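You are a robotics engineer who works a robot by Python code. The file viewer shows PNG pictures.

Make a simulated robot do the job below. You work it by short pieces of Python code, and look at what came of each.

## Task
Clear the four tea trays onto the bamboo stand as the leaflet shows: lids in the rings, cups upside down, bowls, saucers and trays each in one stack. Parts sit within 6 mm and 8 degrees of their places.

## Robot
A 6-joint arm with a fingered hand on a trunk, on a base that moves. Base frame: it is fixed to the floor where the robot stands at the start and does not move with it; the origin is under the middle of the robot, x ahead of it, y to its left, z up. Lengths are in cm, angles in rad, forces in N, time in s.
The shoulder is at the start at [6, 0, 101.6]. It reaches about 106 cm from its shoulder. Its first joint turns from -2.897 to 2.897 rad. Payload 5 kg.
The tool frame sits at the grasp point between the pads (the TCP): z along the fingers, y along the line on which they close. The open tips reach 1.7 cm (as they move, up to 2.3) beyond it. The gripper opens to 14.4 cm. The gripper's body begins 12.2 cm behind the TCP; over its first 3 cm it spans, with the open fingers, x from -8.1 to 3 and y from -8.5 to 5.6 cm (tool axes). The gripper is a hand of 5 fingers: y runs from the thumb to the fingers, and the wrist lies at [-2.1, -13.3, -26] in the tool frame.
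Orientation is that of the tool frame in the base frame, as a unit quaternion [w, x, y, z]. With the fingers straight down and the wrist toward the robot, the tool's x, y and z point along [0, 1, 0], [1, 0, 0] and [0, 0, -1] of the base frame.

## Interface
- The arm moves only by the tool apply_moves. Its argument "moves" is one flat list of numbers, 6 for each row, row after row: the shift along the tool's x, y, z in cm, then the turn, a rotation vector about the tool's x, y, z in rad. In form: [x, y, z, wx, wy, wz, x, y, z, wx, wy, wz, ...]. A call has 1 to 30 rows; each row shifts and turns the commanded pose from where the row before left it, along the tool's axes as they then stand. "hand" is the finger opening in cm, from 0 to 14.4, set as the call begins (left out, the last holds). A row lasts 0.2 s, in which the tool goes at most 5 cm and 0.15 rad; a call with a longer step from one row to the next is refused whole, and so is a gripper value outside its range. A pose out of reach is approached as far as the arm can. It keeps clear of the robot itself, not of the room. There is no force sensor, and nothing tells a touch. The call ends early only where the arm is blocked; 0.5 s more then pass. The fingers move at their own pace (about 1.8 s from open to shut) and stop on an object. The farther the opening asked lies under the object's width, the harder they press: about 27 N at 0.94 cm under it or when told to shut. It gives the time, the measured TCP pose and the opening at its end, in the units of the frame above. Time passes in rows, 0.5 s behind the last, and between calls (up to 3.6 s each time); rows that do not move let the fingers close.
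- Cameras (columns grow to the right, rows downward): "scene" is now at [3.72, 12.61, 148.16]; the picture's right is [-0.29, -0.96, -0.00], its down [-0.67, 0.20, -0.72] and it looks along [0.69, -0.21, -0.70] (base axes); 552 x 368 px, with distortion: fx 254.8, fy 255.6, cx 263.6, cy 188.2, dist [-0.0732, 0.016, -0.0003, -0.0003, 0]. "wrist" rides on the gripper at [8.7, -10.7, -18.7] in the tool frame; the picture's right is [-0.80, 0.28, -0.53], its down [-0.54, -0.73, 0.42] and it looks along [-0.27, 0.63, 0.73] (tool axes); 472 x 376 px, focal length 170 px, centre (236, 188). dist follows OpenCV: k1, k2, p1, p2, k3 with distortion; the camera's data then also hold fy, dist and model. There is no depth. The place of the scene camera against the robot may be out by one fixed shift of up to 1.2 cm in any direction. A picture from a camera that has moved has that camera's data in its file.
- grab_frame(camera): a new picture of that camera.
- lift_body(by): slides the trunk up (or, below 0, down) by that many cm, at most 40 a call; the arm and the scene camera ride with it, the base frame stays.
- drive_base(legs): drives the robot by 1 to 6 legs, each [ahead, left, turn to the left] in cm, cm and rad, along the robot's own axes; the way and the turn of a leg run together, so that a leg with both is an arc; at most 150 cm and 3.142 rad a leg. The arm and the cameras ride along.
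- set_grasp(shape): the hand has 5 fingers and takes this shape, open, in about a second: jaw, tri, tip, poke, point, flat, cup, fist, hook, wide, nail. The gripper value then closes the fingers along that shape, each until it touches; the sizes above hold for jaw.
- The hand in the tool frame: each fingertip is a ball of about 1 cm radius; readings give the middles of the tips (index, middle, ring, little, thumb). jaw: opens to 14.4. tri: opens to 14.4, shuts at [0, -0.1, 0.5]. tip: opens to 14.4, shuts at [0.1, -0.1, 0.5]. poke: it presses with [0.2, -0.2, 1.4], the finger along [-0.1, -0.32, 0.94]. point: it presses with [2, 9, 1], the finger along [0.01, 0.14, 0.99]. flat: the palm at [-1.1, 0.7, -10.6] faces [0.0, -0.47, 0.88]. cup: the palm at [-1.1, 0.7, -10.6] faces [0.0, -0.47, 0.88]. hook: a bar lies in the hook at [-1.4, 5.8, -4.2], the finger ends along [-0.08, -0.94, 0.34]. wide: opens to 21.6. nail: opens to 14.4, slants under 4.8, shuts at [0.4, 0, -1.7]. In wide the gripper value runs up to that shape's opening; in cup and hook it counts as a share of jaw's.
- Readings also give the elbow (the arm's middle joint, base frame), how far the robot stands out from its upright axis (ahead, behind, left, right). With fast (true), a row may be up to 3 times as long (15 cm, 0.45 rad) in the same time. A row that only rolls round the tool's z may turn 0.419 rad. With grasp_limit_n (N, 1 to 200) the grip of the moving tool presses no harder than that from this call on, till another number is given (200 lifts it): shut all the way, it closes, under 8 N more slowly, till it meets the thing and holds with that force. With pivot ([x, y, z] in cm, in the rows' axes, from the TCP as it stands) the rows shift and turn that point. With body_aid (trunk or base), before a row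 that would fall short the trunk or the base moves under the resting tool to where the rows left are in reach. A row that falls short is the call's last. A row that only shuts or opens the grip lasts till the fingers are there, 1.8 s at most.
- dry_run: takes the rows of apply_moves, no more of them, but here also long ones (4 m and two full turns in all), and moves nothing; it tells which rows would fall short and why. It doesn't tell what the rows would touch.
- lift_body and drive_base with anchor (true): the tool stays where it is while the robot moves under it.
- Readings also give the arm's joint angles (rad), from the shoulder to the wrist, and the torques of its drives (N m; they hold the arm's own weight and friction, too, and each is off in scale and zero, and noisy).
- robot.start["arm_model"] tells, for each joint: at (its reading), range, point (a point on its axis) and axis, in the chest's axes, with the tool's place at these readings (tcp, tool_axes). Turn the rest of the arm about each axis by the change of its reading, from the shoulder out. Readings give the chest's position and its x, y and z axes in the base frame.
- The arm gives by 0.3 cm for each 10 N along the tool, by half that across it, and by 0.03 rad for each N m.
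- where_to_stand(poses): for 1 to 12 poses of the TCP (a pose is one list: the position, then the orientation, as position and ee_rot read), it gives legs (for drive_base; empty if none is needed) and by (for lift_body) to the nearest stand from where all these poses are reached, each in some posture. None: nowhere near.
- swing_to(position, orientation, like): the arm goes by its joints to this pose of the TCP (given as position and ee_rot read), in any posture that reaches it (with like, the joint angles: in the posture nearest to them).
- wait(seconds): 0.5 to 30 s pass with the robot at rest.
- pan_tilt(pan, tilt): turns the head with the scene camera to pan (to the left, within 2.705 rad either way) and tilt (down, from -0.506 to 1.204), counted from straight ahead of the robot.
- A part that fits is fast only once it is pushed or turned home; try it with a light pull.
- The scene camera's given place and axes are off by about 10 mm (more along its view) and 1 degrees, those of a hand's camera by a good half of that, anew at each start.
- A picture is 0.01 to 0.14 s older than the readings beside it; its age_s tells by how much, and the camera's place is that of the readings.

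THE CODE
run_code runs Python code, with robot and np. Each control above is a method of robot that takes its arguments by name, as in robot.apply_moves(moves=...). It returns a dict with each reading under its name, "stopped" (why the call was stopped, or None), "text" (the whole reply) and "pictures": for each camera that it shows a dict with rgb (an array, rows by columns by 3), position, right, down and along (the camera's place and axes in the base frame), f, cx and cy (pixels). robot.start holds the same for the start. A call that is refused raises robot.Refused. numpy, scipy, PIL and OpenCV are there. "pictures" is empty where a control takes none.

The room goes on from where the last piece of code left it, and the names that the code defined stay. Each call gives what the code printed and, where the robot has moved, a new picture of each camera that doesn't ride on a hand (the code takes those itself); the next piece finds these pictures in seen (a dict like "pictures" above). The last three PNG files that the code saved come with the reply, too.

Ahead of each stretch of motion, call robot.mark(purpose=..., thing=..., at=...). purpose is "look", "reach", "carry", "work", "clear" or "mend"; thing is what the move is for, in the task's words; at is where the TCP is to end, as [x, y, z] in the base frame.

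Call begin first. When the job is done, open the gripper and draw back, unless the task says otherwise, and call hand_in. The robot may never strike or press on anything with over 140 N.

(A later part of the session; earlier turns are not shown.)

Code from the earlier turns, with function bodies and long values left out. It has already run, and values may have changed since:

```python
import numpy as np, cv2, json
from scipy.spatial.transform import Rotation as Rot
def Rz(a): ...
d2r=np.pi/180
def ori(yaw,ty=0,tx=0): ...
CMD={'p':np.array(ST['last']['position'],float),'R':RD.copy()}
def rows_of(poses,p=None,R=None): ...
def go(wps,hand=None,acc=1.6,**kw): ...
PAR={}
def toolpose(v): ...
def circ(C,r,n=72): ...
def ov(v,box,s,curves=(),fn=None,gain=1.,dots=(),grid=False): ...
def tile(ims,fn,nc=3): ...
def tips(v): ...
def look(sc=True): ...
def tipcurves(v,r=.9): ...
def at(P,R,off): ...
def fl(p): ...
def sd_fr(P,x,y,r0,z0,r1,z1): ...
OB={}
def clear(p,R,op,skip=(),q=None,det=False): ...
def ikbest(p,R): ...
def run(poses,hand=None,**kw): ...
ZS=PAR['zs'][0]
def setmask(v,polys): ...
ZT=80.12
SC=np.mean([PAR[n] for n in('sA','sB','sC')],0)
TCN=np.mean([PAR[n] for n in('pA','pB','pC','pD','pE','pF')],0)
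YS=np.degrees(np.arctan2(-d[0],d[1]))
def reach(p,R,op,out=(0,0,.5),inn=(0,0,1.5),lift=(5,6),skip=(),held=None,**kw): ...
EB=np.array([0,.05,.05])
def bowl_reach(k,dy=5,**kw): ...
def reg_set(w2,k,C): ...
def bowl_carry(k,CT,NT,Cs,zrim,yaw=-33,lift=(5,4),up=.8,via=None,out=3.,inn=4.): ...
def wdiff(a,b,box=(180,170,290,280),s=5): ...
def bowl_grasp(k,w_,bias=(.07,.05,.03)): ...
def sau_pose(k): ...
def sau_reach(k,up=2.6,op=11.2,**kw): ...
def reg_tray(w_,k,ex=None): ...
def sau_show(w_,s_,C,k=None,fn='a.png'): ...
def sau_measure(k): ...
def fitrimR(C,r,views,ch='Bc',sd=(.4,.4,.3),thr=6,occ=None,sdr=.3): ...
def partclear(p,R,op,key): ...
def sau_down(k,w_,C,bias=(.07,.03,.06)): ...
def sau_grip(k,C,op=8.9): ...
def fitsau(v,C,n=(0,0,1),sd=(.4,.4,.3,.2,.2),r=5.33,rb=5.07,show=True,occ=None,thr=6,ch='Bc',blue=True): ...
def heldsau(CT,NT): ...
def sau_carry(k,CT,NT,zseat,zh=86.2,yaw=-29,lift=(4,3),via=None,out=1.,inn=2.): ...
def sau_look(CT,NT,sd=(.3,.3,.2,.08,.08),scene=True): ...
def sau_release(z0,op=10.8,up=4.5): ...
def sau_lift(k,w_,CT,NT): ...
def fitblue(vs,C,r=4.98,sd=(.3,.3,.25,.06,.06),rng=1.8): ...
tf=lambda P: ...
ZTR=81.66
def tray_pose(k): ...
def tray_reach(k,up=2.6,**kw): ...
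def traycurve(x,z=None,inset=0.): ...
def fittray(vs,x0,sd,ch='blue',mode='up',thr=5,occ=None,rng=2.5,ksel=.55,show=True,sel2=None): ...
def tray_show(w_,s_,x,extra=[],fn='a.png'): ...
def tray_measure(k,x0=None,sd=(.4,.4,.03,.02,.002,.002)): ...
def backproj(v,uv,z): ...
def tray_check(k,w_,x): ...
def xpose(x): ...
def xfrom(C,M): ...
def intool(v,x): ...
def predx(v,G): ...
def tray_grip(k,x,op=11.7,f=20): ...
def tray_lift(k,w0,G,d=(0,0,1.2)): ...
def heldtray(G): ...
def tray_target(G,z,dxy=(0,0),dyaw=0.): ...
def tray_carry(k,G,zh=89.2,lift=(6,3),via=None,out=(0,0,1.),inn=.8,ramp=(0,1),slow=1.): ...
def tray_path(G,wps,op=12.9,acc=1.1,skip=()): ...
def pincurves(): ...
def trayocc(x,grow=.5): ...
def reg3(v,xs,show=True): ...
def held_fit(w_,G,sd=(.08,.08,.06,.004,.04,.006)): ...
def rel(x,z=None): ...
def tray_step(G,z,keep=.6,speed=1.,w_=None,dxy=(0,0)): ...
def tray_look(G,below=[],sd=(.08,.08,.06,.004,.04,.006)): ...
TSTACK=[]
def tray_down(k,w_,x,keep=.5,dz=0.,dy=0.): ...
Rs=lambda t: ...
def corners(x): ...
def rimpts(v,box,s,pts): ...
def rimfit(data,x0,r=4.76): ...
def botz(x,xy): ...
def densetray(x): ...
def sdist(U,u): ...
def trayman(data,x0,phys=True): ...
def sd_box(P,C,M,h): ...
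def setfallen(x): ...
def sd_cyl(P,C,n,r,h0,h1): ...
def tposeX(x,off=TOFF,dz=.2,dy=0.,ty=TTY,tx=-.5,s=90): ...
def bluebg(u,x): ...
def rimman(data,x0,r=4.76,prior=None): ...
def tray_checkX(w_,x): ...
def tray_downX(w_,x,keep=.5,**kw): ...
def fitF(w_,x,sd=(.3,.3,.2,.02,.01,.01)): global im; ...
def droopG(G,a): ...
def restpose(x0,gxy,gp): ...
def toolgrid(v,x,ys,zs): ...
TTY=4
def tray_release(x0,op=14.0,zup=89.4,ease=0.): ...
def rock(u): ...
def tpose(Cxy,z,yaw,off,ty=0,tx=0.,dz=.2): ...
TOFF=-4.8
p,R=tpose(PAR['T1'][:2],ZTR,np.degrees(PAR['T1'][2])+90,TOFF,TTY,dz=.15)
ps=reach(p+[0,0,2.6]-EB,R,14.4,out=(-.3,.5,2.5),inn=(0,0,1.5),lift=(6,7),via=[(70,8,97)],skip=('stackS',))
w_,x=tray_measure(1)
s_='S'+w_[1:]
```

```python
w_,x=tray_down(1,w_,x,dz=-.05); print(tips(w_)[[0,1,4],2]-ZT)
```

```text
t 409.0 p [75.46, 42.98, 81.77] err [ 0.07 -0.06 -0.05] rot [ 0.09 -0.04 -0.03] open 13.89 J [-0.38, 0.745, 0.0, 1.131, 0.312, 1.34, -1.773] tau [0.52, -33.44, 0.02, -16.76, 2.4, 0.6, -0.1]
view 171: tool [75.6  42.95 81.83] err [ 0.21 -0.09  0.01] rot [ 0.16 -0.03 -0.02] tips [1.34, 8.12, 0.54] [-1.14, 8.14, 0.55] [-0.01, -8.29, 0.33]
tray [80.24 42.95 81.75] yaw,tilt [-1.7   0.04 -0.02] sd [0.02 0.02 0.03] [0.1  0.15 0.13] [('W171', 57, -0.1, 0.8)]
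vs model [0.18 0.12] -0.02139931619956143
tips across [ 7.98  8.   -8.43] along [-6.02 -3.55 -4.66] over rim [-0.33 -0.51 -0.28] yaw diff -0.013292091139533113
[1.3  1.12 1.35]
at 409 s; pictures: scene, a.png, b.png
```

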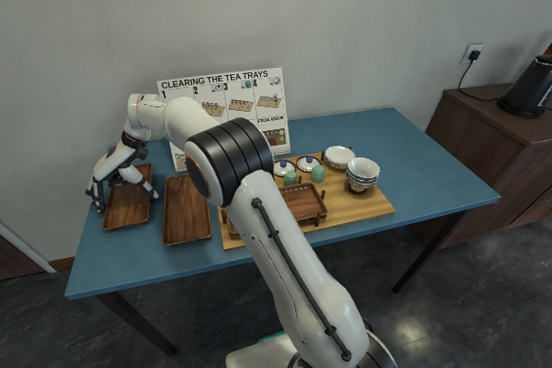

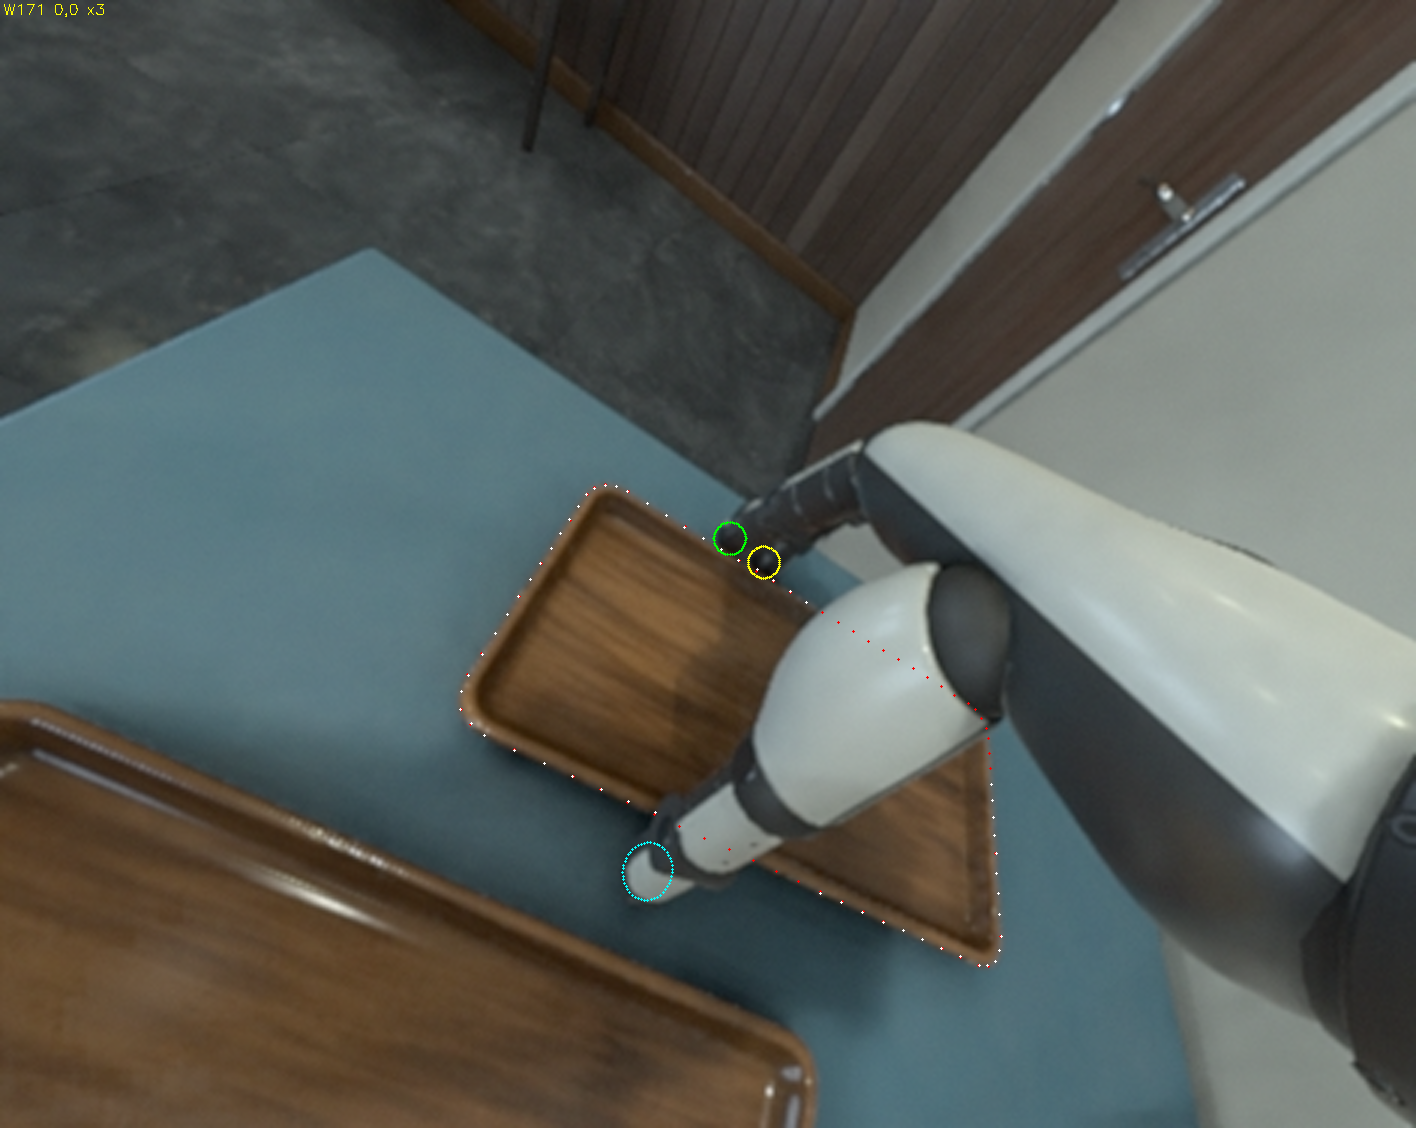

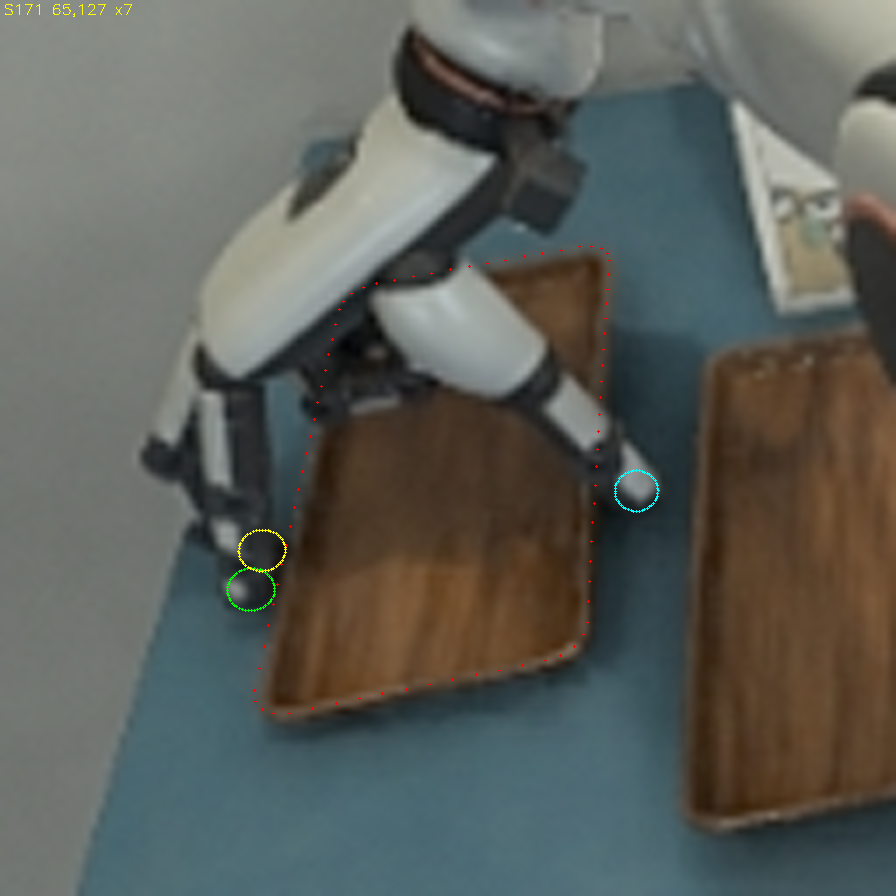

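```python
w_,x,G=tray_grip(1,x,op=11.7,f=22)
T_=(tips(w_)[[0,1,4]]-x[:3])@xpose(x)[1]
if T_[1,2]<-.3 and T_[2,2]<-.2:
    w0=w_; G0=G
    robot.mark(purpose='carry',thing='far left tray onto the tray stack',at=fl(tpose(TCN,85.85,YS,TOFF,TTY)[0]))
    go([(CMD['p']+[0,0,1.3],None,0,.7)])
    w_,s_=look(); xp=predx(w_,G); tile(wdiff(w0,w_,(110,130,350,340),2.5),'c.png')
    ov(w_,(110,130,350,340),5,[traycurve(xp)]+tipcurves(w_),'a.png',gain=1.3)
    x=fittray([w_],xp,(.2,.2,.15,.02,.04,.04),rng=3.5); tray_checkX(w_,x); G=intool(w_,x)
```

```text
t 410.1 p [75.44, 42.89, 81.91] err [ 0.05 -0.15  0.09] rot [-0.14  0.08 -0.25] open 13.3 J [-0.38, 0.745, 0.0, 1.127, 0.307, 1.344, -1.77] tau [-0.33, -31.65, -0.04, -15.81, 2.22, 0.78, -0.13]
view 172: tool [75.39 42.93 81.92] err [ 0.01 -0.11  0.1 ] rot [0.03 0.12 0.04] tips [1.22, 7.59, 0.65] [-1.18, 7.43, 0.62] [-0.01, -7.34, 0.49]
tray [80.01 43.06 81.7 ] yaw,tilt [-1.56  0.14  0.03] sd [0.02 0.02 0.04] [0.12 0.32 0.24] [('W172', 52, 0.0, 0.6)]
in tool [-4.61  0.27 -0.1 ] normal [ 0.07 -0.   -1.  ] long axis [-1.    0.   -0.07]
tips across [ 7.33  7.17 -7.6 ] along [-5.86 -3.46 -4.65] over rim [-0.33 -0.47 -0.28] yaw diff -0.09731851435253702
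t 411.1 p [75.5, 42.95, 83.25] err [ 0.11 -0.09  0.13] rot [ 0.1   0.19 -0.03] open 13.31 J [-0.382, 0.737, 0.0, 1.114, 0.295, 1.367, -1.761] tau [0.54, -34.24, 0.03, -17.49, 2.53, 0.67, -0.15]
view 173: tool [75.58 42.92 83.09] err [ 0.19 -0.12 -0.03] rot [0.06 0.14 0.02] tips [1.22, 7.59, 0.65] [-1.18, 7.43, 0.62] [-0.01, -7.34, 0.49]
tray [80.21 43.08 82.79] yaw,tilt [-1.47  0.25  0.5 ] sd [0.02 0.03 0.05] [0.13 0.43 0.3 ] [('W173', 52, 0.0, 0.6)]
tips across [ 7.32  7.15 -7.61] along [-5.86 -3.46 -4.68] over rim [-0.32 -0.44 -0.21] hand y in tray [ 0.  1. -0.]
in tool [-4.64  0.29 -0.03] normal [ 0.06 -0.   -1.  ] long axis [-1.    0.   -0.06]
at 411 s; pictures: scene, c.png, a.png
```

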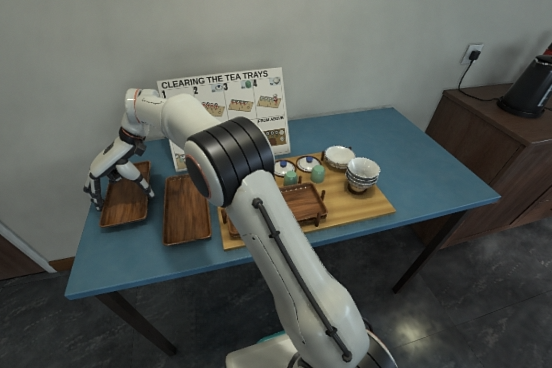

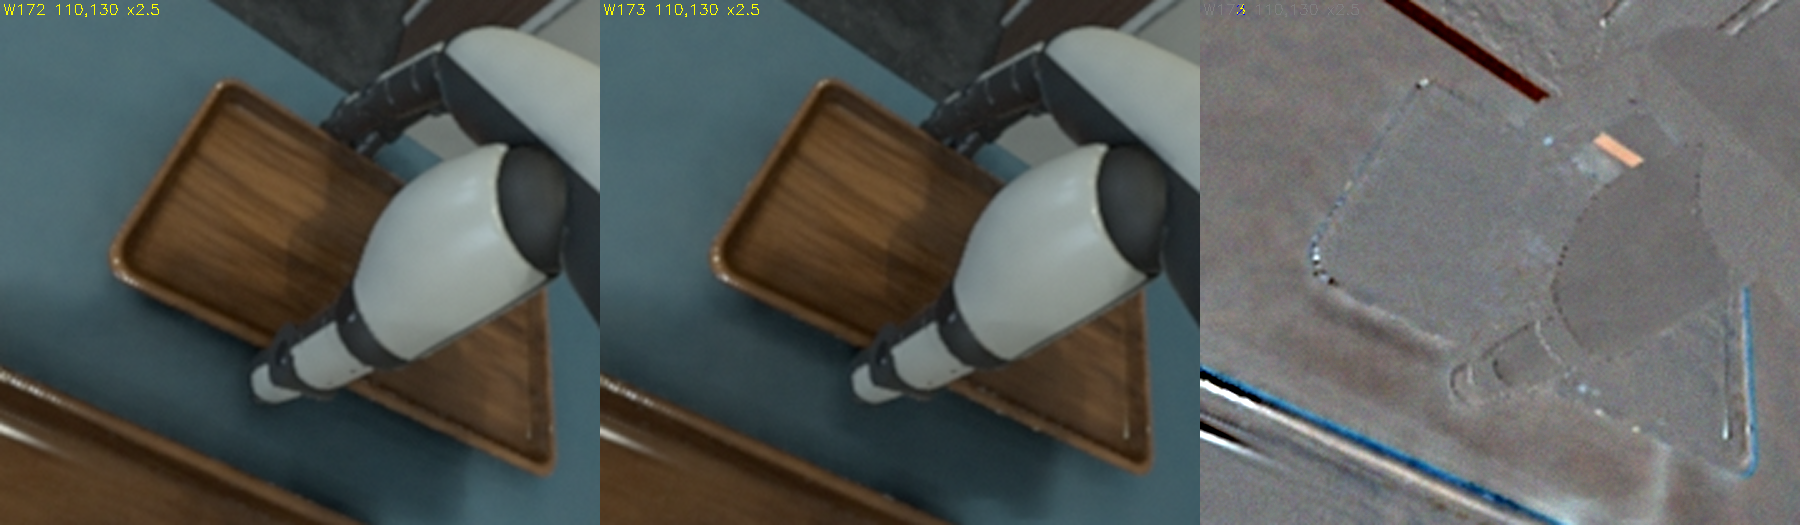

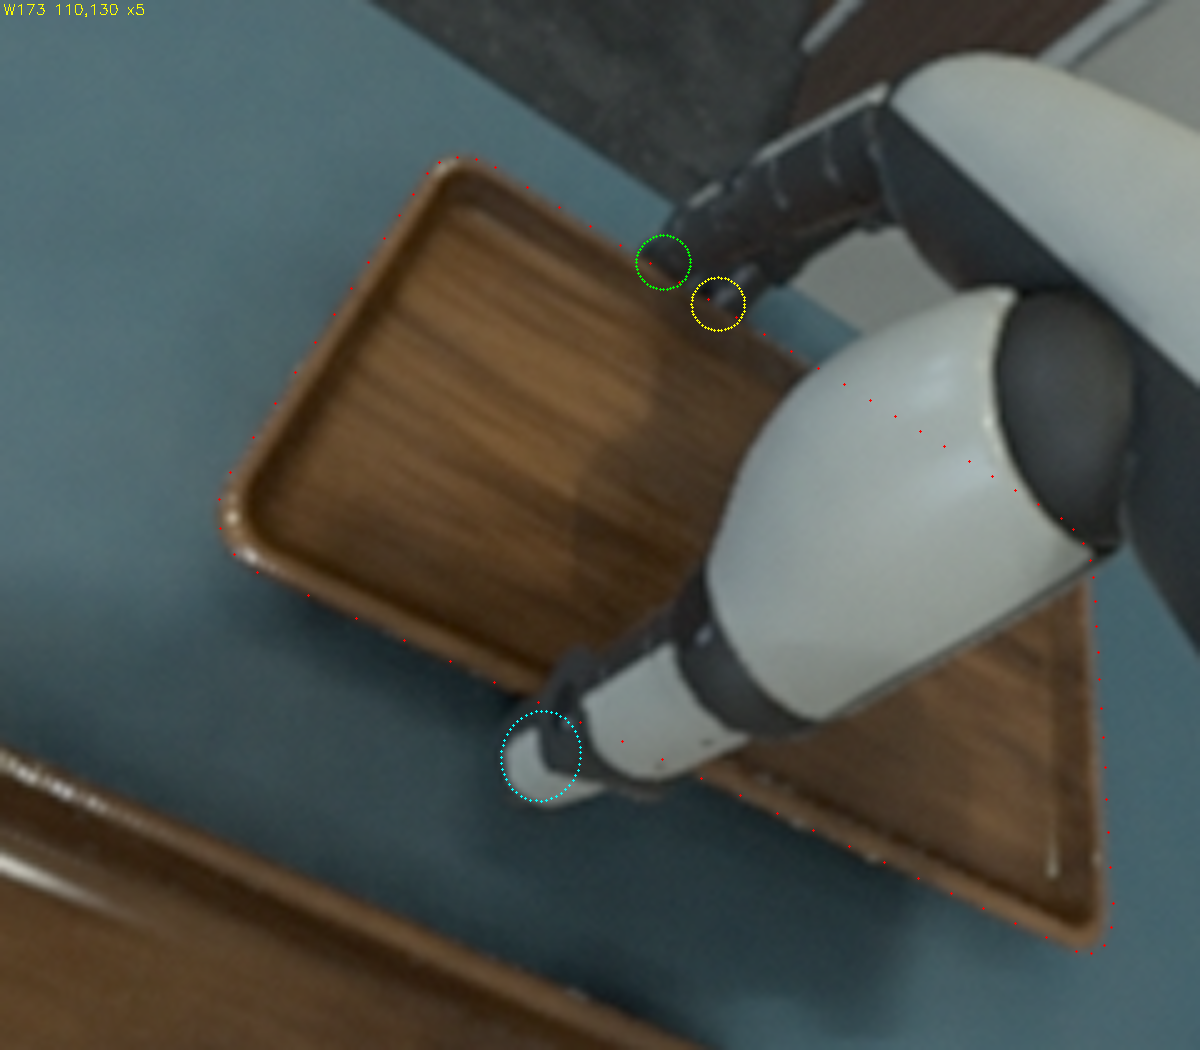

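```python
OB.pop('tray1'); G1=G; w0=w_
def Rfor(G,yaw):
    s=1 if G[1][0,0]>0 else -1
    return Rz((yaw+90*s)*d2r)@G[1].T
Gp=droopG(G,.6); pT,RT=tray_target(Gp,89.7); print(pT,np.degrees(Rot.from_matrix(RT@Rfor(Gp,YS).T).magnitude()))
wA=[(np.array([72.,42,85.]),Rfor(G,84),3,3.),(np.array([64.,35.,87.3]),Rfor(G,52),0,4.)]
wB=[(np.array([60.5,26.,90.2]),Rfor(Gp,25),6,4.4),(np.array([59.,13,90.1]),RT,4,4.4),(pT-EB,RT,0,3.)]
ps=tray_path(Gp,[wA[0],(wA[1][0],wA[1][1],5,4.)]+wB)
```

```text
[58.5   6.05 89.96] 0.0
 rows 22 ik 0.0 dq [0.09 0.09 0.12 0.11 0.09 0.17] J4max 2.37 J6 0.61 1.37 J7 -1.76 0.27 
    clear [(1.62, 'pC', 'middletip', 18), (1.66, 'table', 'middletip', 0), (1.69, 'pA', 'thumbtip', 18), (2.14, 'tray2', 'thumbtip', 2)] held 
   held [((0.6, 11), 'pC'), ((1.0, 0), 'table'), ((1.1, 12), 'pB'), ((1.5, 11), 'pcup1'), ((1.8, 4), 'tray2'), ((1.8, 20), 'pD'), ((1.8, 21), 'pE')]
   [[74.7, 42.8, 83.5], [73.1, 42.3, 84.4], [71.4, 41.3, 85.1], [70.4, 40.5, 85.5], [69.0, 39.4, 85.9], [67.7, 38.2, 86.2], [66.4, 37.0, 86.6], [65.2, 35.7, 87.1], [64.2, 34.2, 87.5], [63.1, 32.4, 88.1], [62.2, 30.4, 88.8], [61.5, 28.3, 89.3], [60.9, 26.0, 89.8], [60.3, 23.6, 90.0], [59.9, 21.1, 90.2], [59.6, 18.3, 90.1], [59.3, 15.7, 90.1], [59.1, 13.8, 90.1], [58.9, 11.0, 90.0], [58.7, 8.4, 90.0], [58.5, 6.7, 89.9], [58.5, 6.0, 89.9]]
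   every row is in reach
at 411 s; pictures: scene
```

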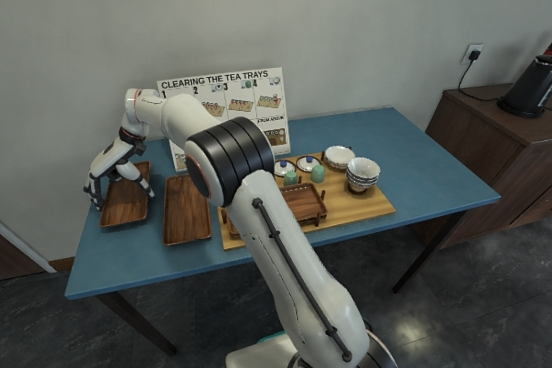

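```python
wA=[(np.array([72.,42,85.2]),Rfor(G,84),3,3.),(np.array([64.,35.5,88.]),Rfor(G,54),0,4.)]
ps=tray_path(G,wA); run(ps)
w_,s_=look(); xp=predx(w_,G); tile(wdiff(w0,w_,(110,130,350,340),2.5),'c.png')
ov(w_,(110,130,350,340),5,[traycurve(xp)]+tipcurves(w_),'a.png',gain=1.3)
x=fitF(w_,xp,(.1,.1,.1,.01,.03,.03)); tray_checkX(w_,x); G2=intool(w_,x)
```

```text
rows 10 ik 0.0 dq [0.   0.09 0.12 0.03 0.09 0.11] J4max 1.91 J6 0.78 1.37 J7 -1.76 -1.11 
    clear [(1.68, 'table', 'middletip', 0), (2.26, 'tray2', 'thumbtip', 1)] held 
   held [((1.2, 0), 'table'), ((2.4, 3), 'tray2'), ((3.7, 4), 'leaflet'), ((6.8, 9), 'stand'), ((7.5, 9), 'lid1'), ((8.8, 9), 'pcup1'), ((10.1, 9), 'stackT')]
   [[74.7, 42.8, 83.5], [73.2, 42.3, 84.5], [71.3, 41.3, 85.4], [70.2, 40.6, 85.8], [68.8, 39.4, 86.3], [67.3, 38.2, 86.8], [65.9, 37.1, 87.3], [64.9, 36.2, 87.7], [64.3, 35.7, 87.9], [64.0, 35.5, 88.0]]
   every row is in reach
t 413.3 p [64.2, 35.54, 88.12] err [0.2  0.04 0.12] rot [ 0.17  0.07 -0.05] open 13.31 J [-0.398, 0.103, 0.0, 1.906, 0.4, 0.782, -1.112] tau [-0.06, -21.59, -0.01, -18.56, 1.47, -0.73, -0.05]
view 174: tool [64.13 35.34 88.01] err [ 0.13 -0.16  0.01] rot [ 0.28  0.16 -0.03] tips [1.22, 7.59, 0.65] [-1.18, 7.43, 0.62] [-0.01, -7.34, 0.49]
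tray [68.04 32.83 87.72] yaw,tilt [-36.01   0.31   0.61] sd [0.02 0.04 0.05] [0.19 0.31 0.72] [('W174', 31, 0.0, 0.4)]
tips across [ 7.33  7.16 -7.61] along [-5.86 -3.46 -4.68] over rim [-0.32 -0.43 -0.27] hand y in tray [0. 1. 0.]
in tool [-4.64  0.28 -0.02] normal [ 0.06  0.   -1.  ] long axis [-1.    0.   -0.06]
at 413 s; pictures: scene, c.png, a.png
```

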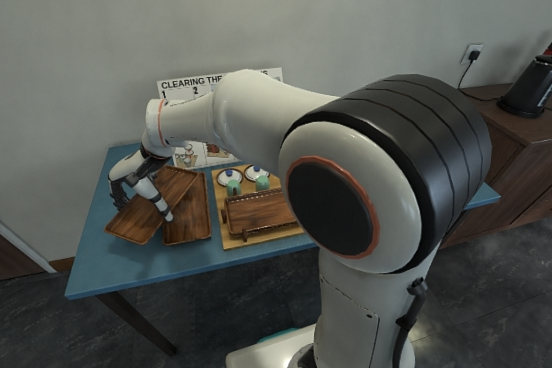

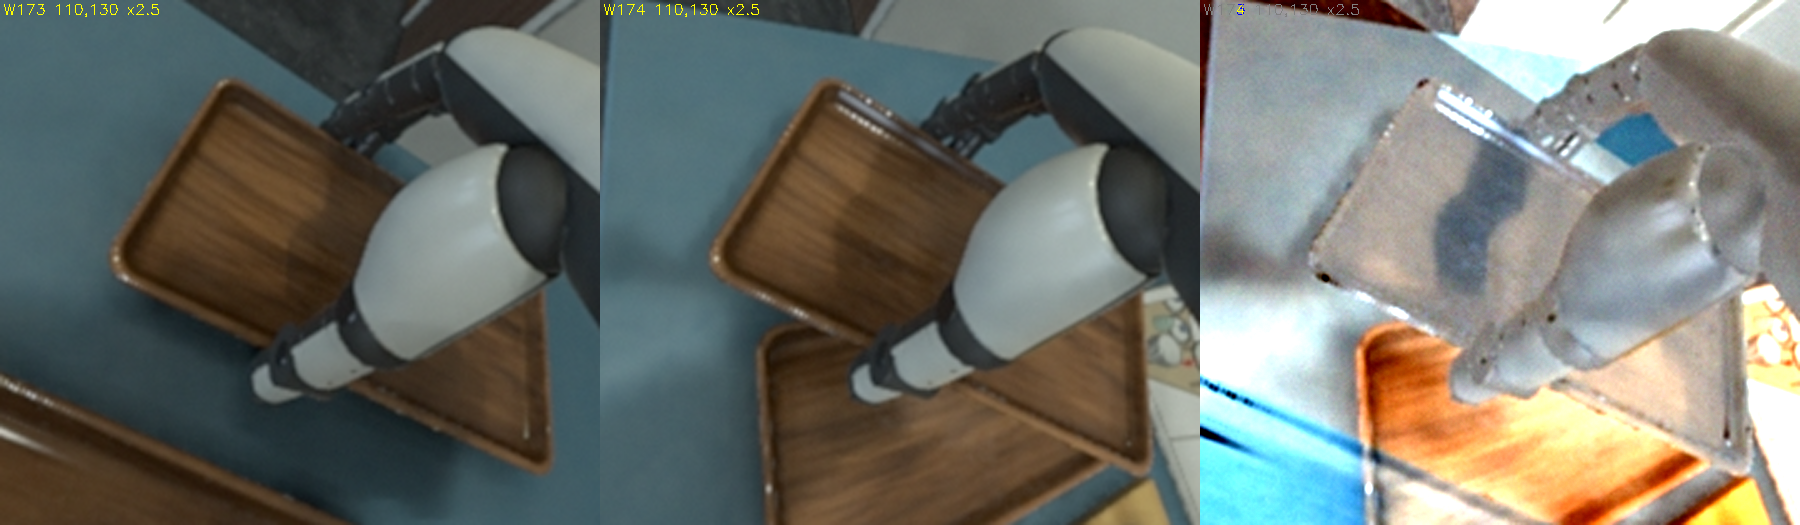

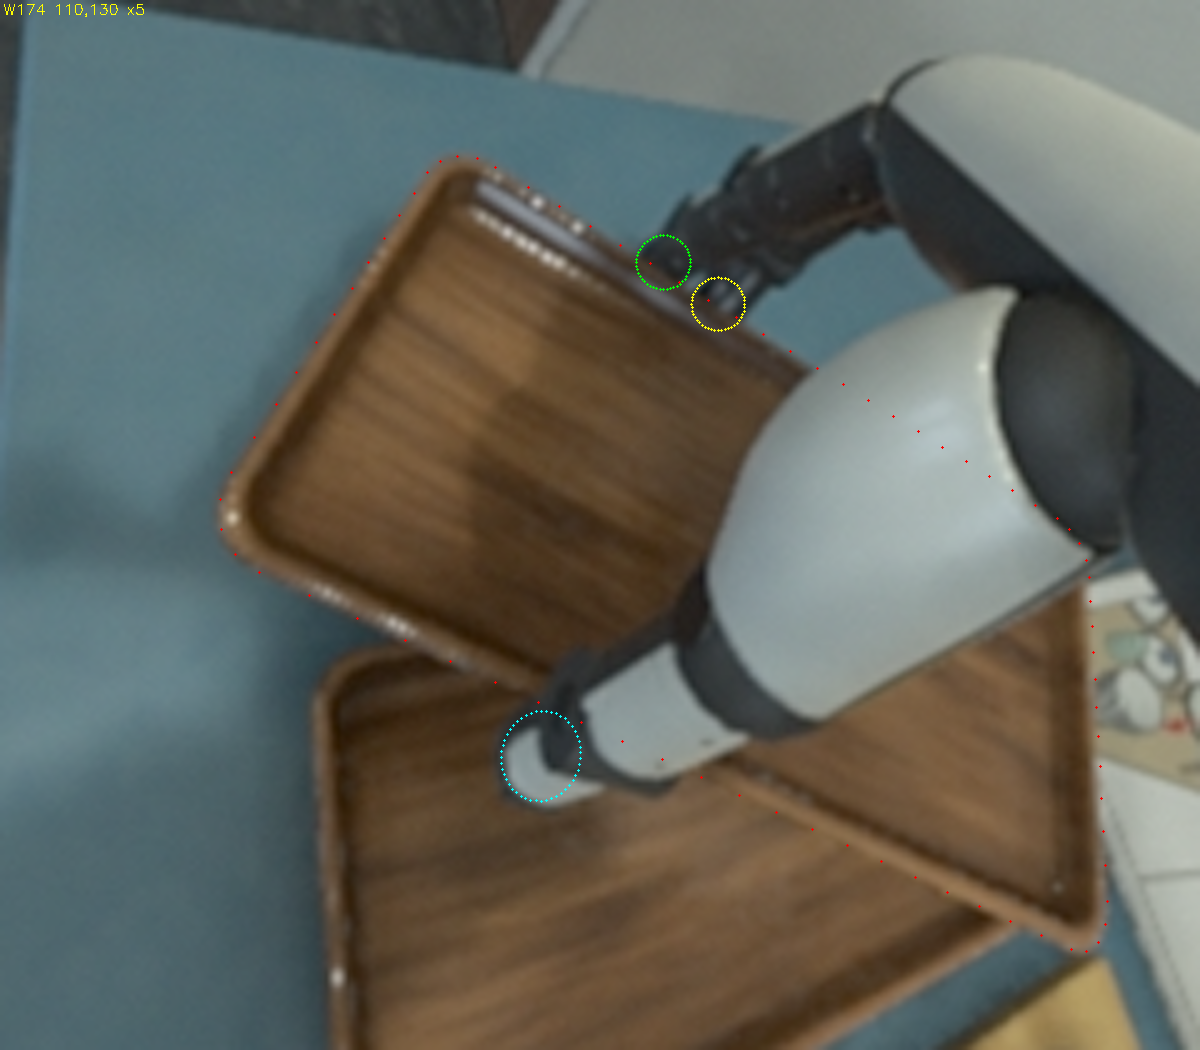

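```python
G=G2; w0=w_
pT,RT=tray_target(G,89.3)
wB=[(np.array([62.,30.,90.3]),Rfor(G,38),4,4.4),(np.array([59.2,15,90.4]),RT,5,4.4),(pT-EB,RT,0,3.)]
ps=tray_path(G,wB); run(ps)
def stack_look(G,w0):
    w_,s_=look(); xp=predx(w_,G); below=[t[1] for t in TSTACK]
    reg3(w_,[xp]+below); reg3(s_,[xp]+below,show=False); xp=predx(w_,G); rel(xp); print(toolpose(w_)[0]-CMD['p'])
    print(clear(*toolpose(w_),13.,det=True))
    ov(w_,(110,130,360,350),5,[traycurve(xp),pincurves()]+tipcurves(w_),'a.png',gain=1.4)
    tile(wdiff(w0,w_,(110,130,350,340),2.5),'c.png')
    ov(s_,(205,160,345,255),8,[traycurve(xp),pincurves()]+tipcurves(s_),'b.png',gain=1.3)
    return w_,s_,xp
w_,s_,xp=stack_look(G,w0)
```

```text
rows 16 ik 0.0 dq [0.1  0.07 0.06 0.11 0.03 0.17] J4max 2.38 J6 0.61 0.78 J7 -1.11 0.33 
    clear [(1.61, 'pA', 'thumbtip', 12), (1.61, 'pC', 'indextip', 13), (2.7, 'pcup2', 'middletip', 15), (4.88, 'stackT', 'thumbtip', 9)] held 
   held [((1.0, 13), 'pB'), ((1.5, 5), 'pC'), ((1.6, 14), 'pD'), ((1.6, 14), 'pF'), ((1.6, 15), 'pA'), ((1.6, 15), 'pE'), ((2.5, 4), 'pcup1')]
   [[63.9, 35.1, 88.2], [63.5, 34.2, 88.5], [63.0, 32.8, 89.1], [62.3, 30.5, 89.8], [61.7, 28.3, 90.2], [61.4, 26.5, 90.3], [60.9, 24.4, 90.3], [60.5, 22.2, 90.4], [60.1, 20.0, 90.4], [59.8, 17.9, 90.4], [59.5, 16.2, 90.3], [59.2, 14.0, 90.2], [58.9, 11.1, 90.0], [58.7, 8.4, 89.7], [58.6, 6.7, 89.6], [58.5, 6.0, 89.5]]
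   every row is in reach
t 417.6 p [58.51, 5.77, 89.38] err [ 0.01 -0.24 -0.11] rot [-0.03 -0.01 -0.04] open 13.37 J [0.047, -0.428, 0.0, 2.379, -0.089, 0.627, -0.182] tau [0.51, -9.37, -0.07, -19.14, 0.26, -2.05, -0.14]
view 175: tool [58.49  5.86 89.37] err [-0.01 -0.14 -0.12] rot [-0.13 -0.08  0.19] tips [1.22, 7.59, 0.65] [-1.25, 7.53, 0.6] [-0.01, -7.34, 0.49]
W175 reg [0.08 0.04 0.12] [-0.04  0.04  0.03] [('eFR', 10, -0.2, 0.3), ('eBR', 12, -0.4, 0.6), ('eBL', 60, -0.2, 0.4), ('eFL', 52, -0.1, 0.3)]
off (stand axes) [ 0.07 -0.33] z 89.08 yaw 0.13 lean [-0.09  0.14] gaps {'pA': 0.37, 'pB': 0.58, 'pC': 0.2, 'pD': 0.22, 'pE': -0.04, 'pF': 0.39}
[ 0.04 -0.28 -0.18]
[(2.43, 'pcup2', 'middletip'), (3.37, 'stackT', 'middletip'), (3.64, 'pC', 'indextip')]
at 418 s; pictures: scene, a.png, c.png, b.png
```

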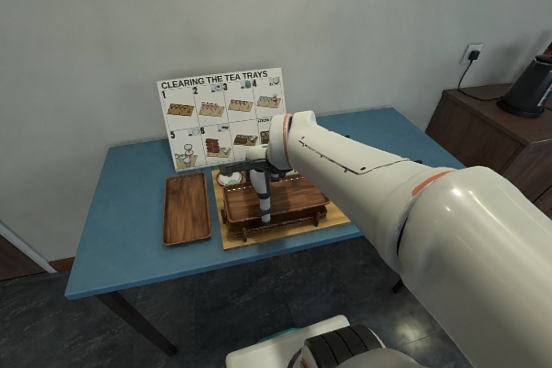

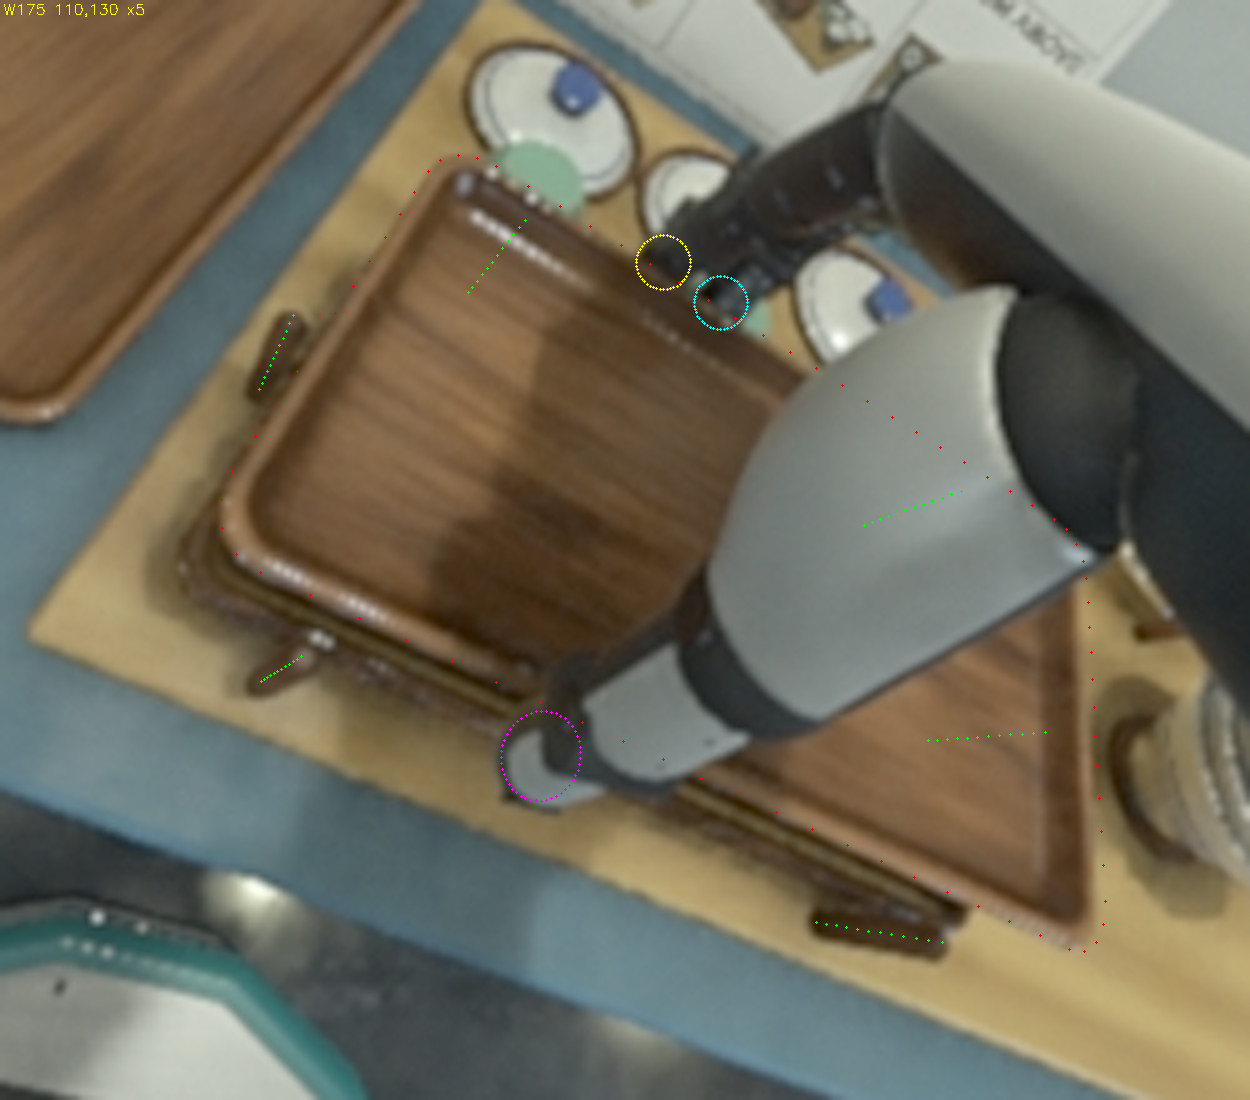

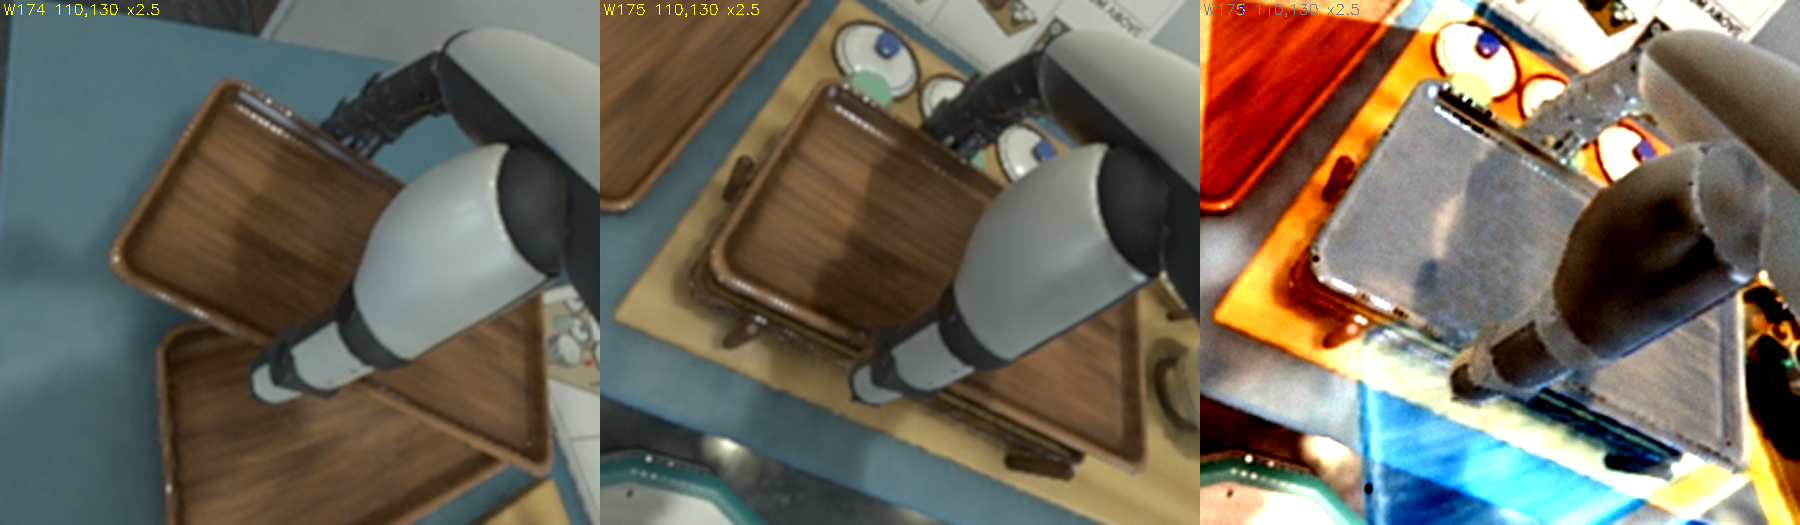

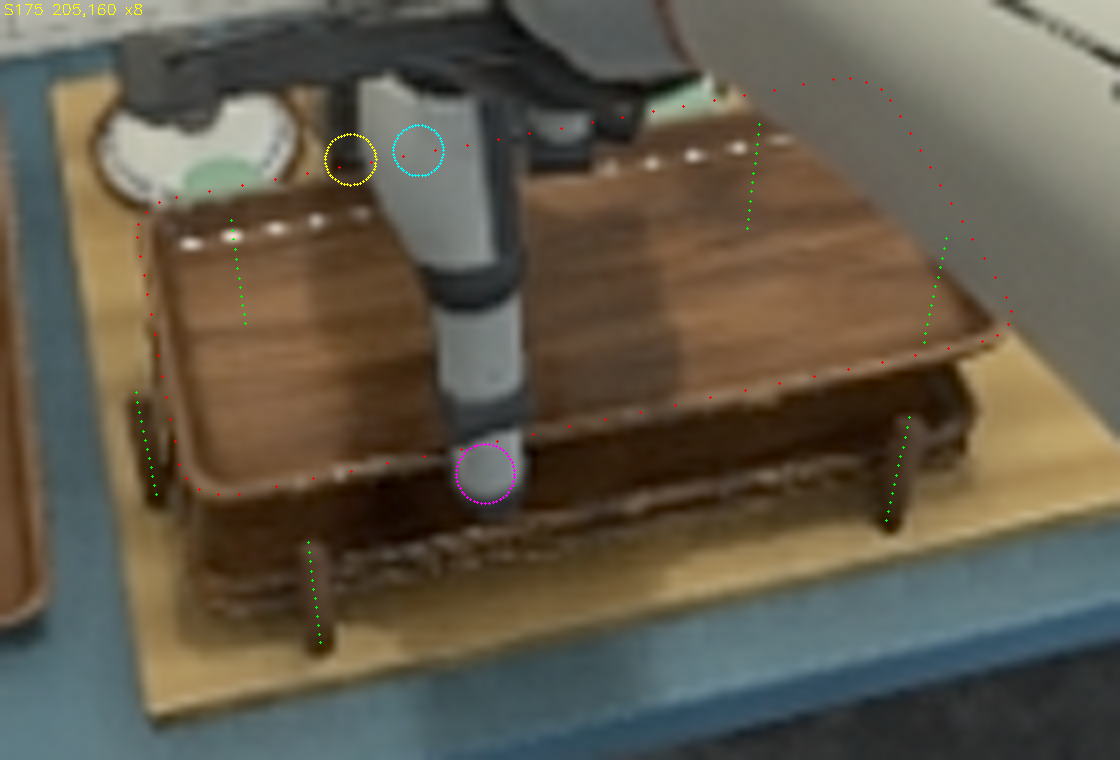

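```python
G=droopG(G,.8); w0=w_
tray_step(G,87.25,keep=.6,w_=w_,dxy=(-.06,0))
w_,s_,xp=stack_look(G,w0)
```

```text
t 418.6 p [58.46, 6.29, 87.52] err [ 0.04  0.06 -0.08] rot [ 0.28 -0.02  0.2 ] open 13.37 J [0.024, -0.407, 0.0, 2.409, -0.108, 0.571, -0.122] tau [-0.19, -10.43, 0.07, -18.56, 0.04, -2.27, -0.07]
view 176: tool [58.49  6.23 87.44] err [ 0.07  0.01 -0.16] rot [0.24 0.02 0.24] tips [1.22, 7.59, 0.65] [-1.25, 7.53, 0.6] [-0.01, -7.34, 0.49]
W176 reg [ 0.   -0.05  0.  ] [-0.02  0.03  0.03] [('eFR', 6, 0.2, 0.3), ('eBR', 11, -0.1, 0.6), ('eBL', 60, -0.0, 0.4), ('eFL', 51, -0.0, 0.4)]
off (stand axes) [0.02 0.18] z 87.19 yaw 0.11 lean [ 0.08 -0.32] gaps {'pA': 0.32, 'pB': 0.08, 'pC': 0.25, 'pD': 0.28, 'pE': 0.46, 'pF': 0.33}
[ 0.1   0.01 -0.14]
[(1.41, 'pcup2', 'middletip'), (1.52, 'stackT', 'middletip'), (2.69, 'pC', 'indextip')]
at 419 s; pictures: scene, a.png, c.png, b.png
```

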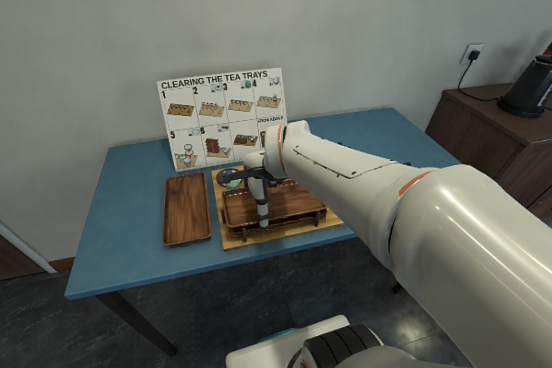

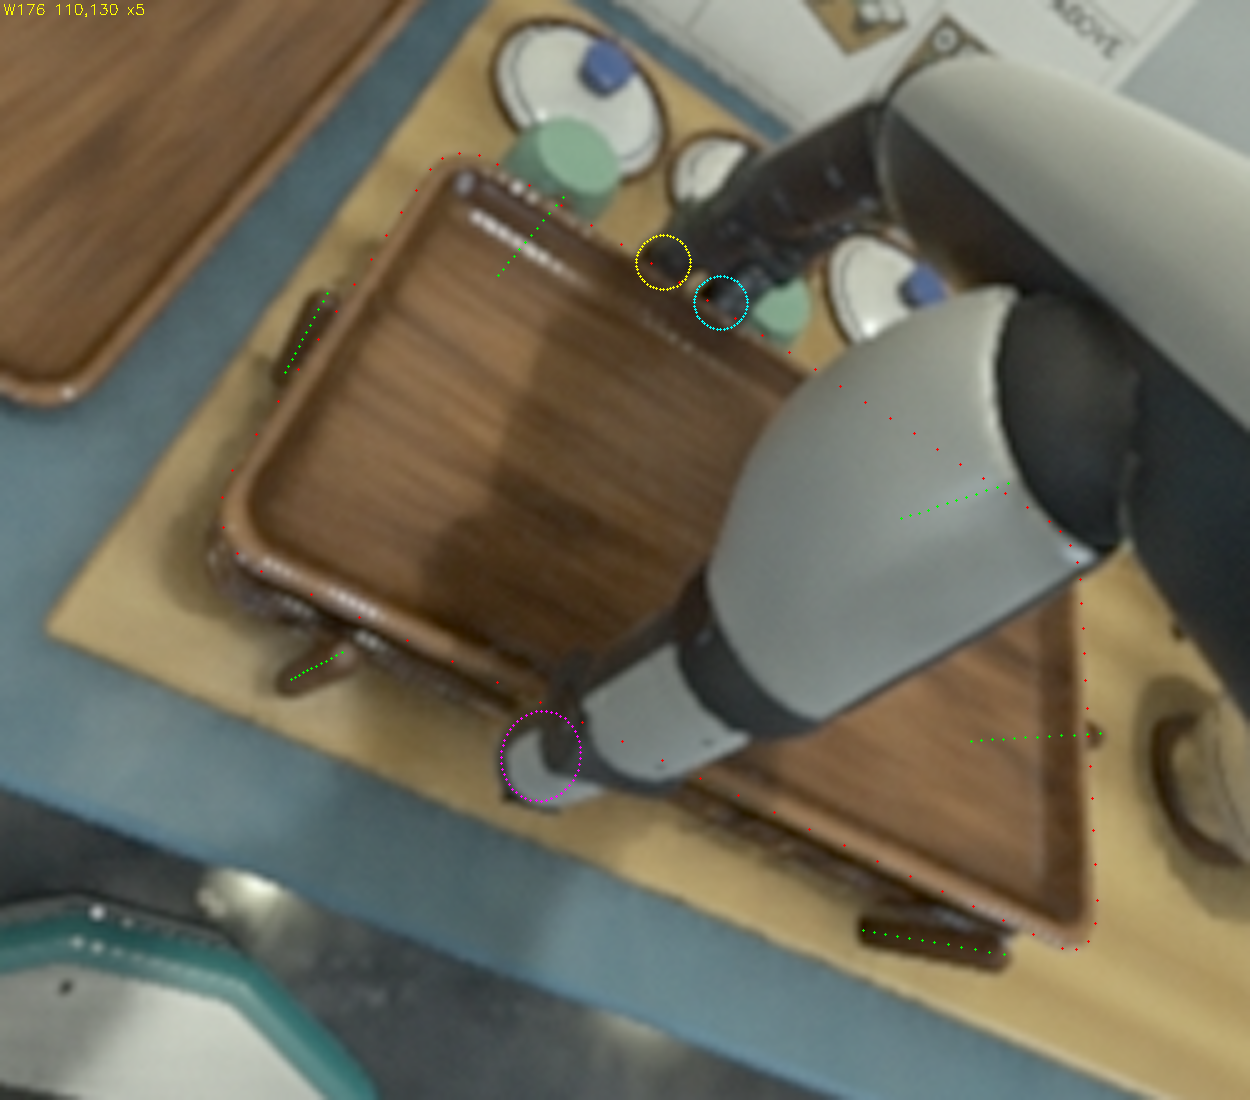

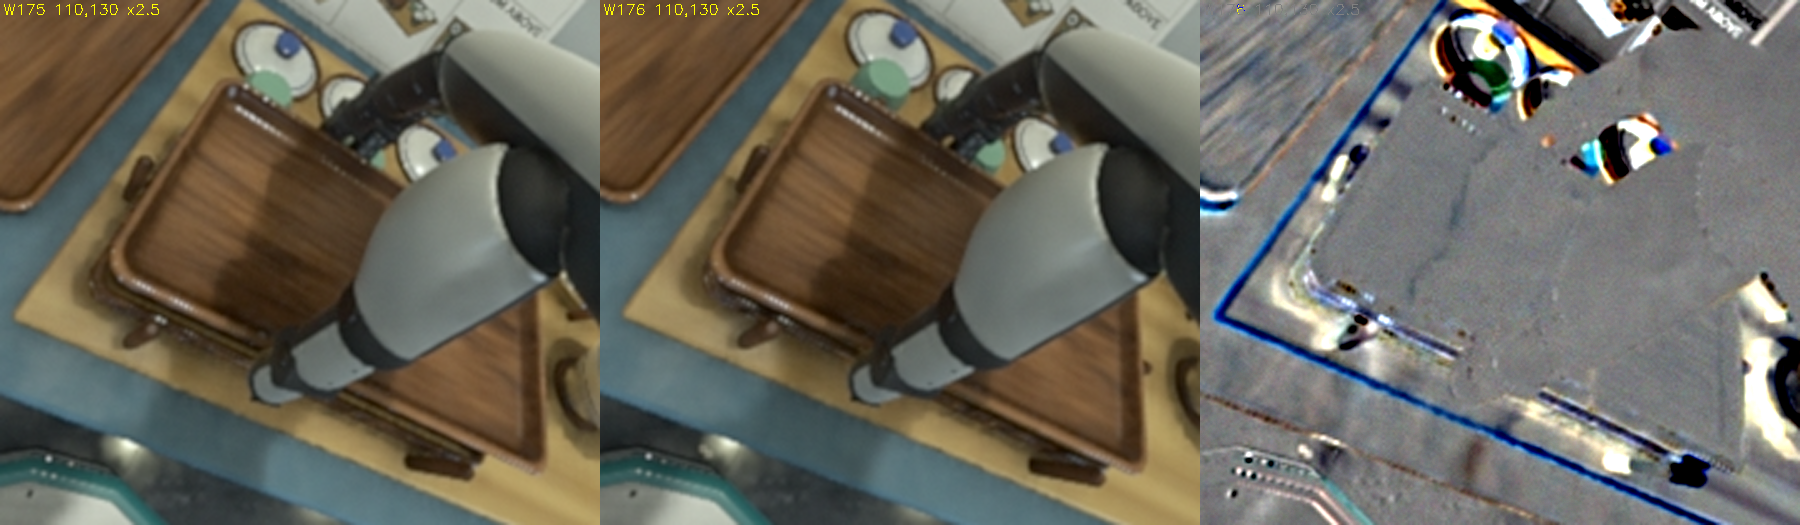

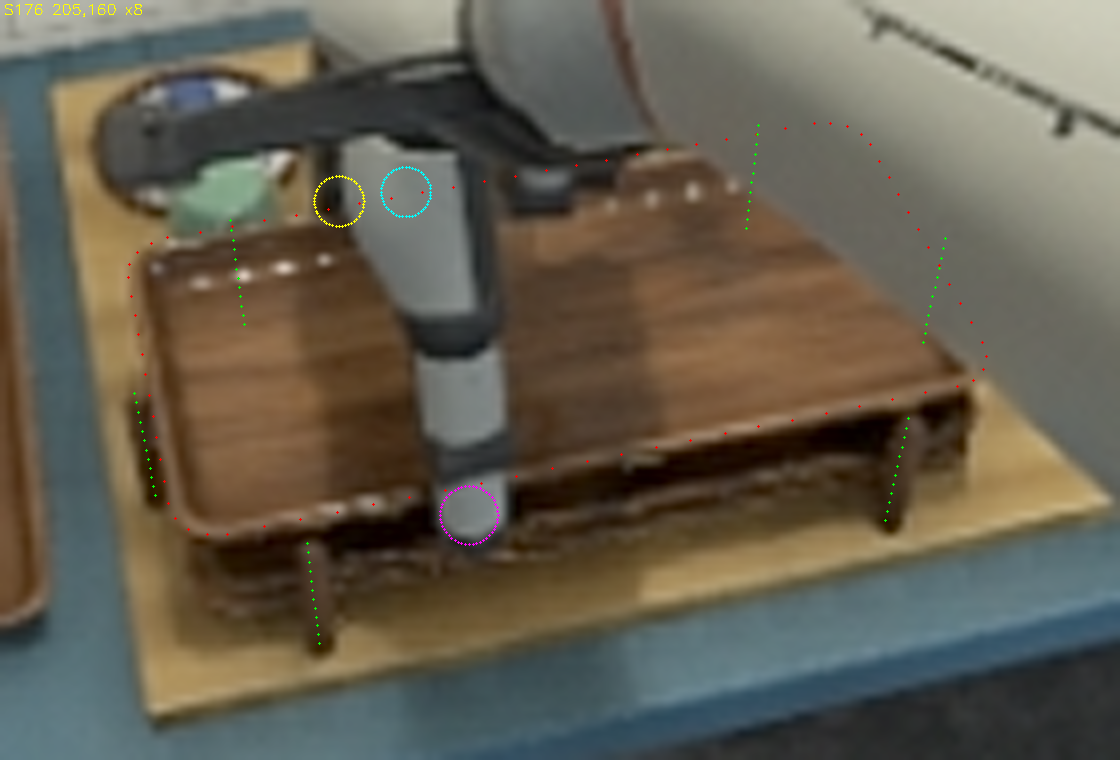

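```python
w0=w_
go([(CMD['p']+[-.07,-.14,-.3],None,.2,.5),(CMD['p']+[-.07,-.14,-1.3],None,0,.5)])
w_,s_,xp=stack_look(G,w0)
```

```text
t 419.7 p [58.49, 6.12, 86.16] err [ 0.14  0.03 -0.14] rot [ 0.28 -0.02  0.2 ] open 13.37 J [0.031, -0.394, 0.0, 2.433, -0.086, 0.529, -0.129] tau [0.57, -9.69, -0.05, -18.88, 0.22, -2.26, -0.15]
view 177: tool [58.38  6.07 86.16] err [ 0.03 -0.02 -0.14] rot [0.22 0.03 0.26] tips [1.22, 7.59, 0.65] [-1.25, 7.53, 0.6] [-0.01, -7.34, 0.49]
W177 reg [ 0.04 -0.05  0.  ] [-0.01  0.04  0.05] [('eBR', 11, 0.4, 0.5), ('eBL', 60, -0.1, 0.4), ('eFL', 52, -0.0, 0.4)]
off (stand axes) [-0.06 -0.01] z 85.94 yaw 0.13 lean [ 0.07 -0.3 ] gaps {'pA': 0.24, 'pB': 0.27, 'pC': 0.33, 'pD': 0.36, 'pE': 0.27, 'pF': 0.25}
[ 0.08 -0.03 -0.1 ]
[(0.29, 'stackT', 'middletip'), (0.82, 'pcup2', 'middletip'), (2.45, 'pcup1', 'indextip')]
at 420 s; pictures: scene, a.png, c.png, b.png
```

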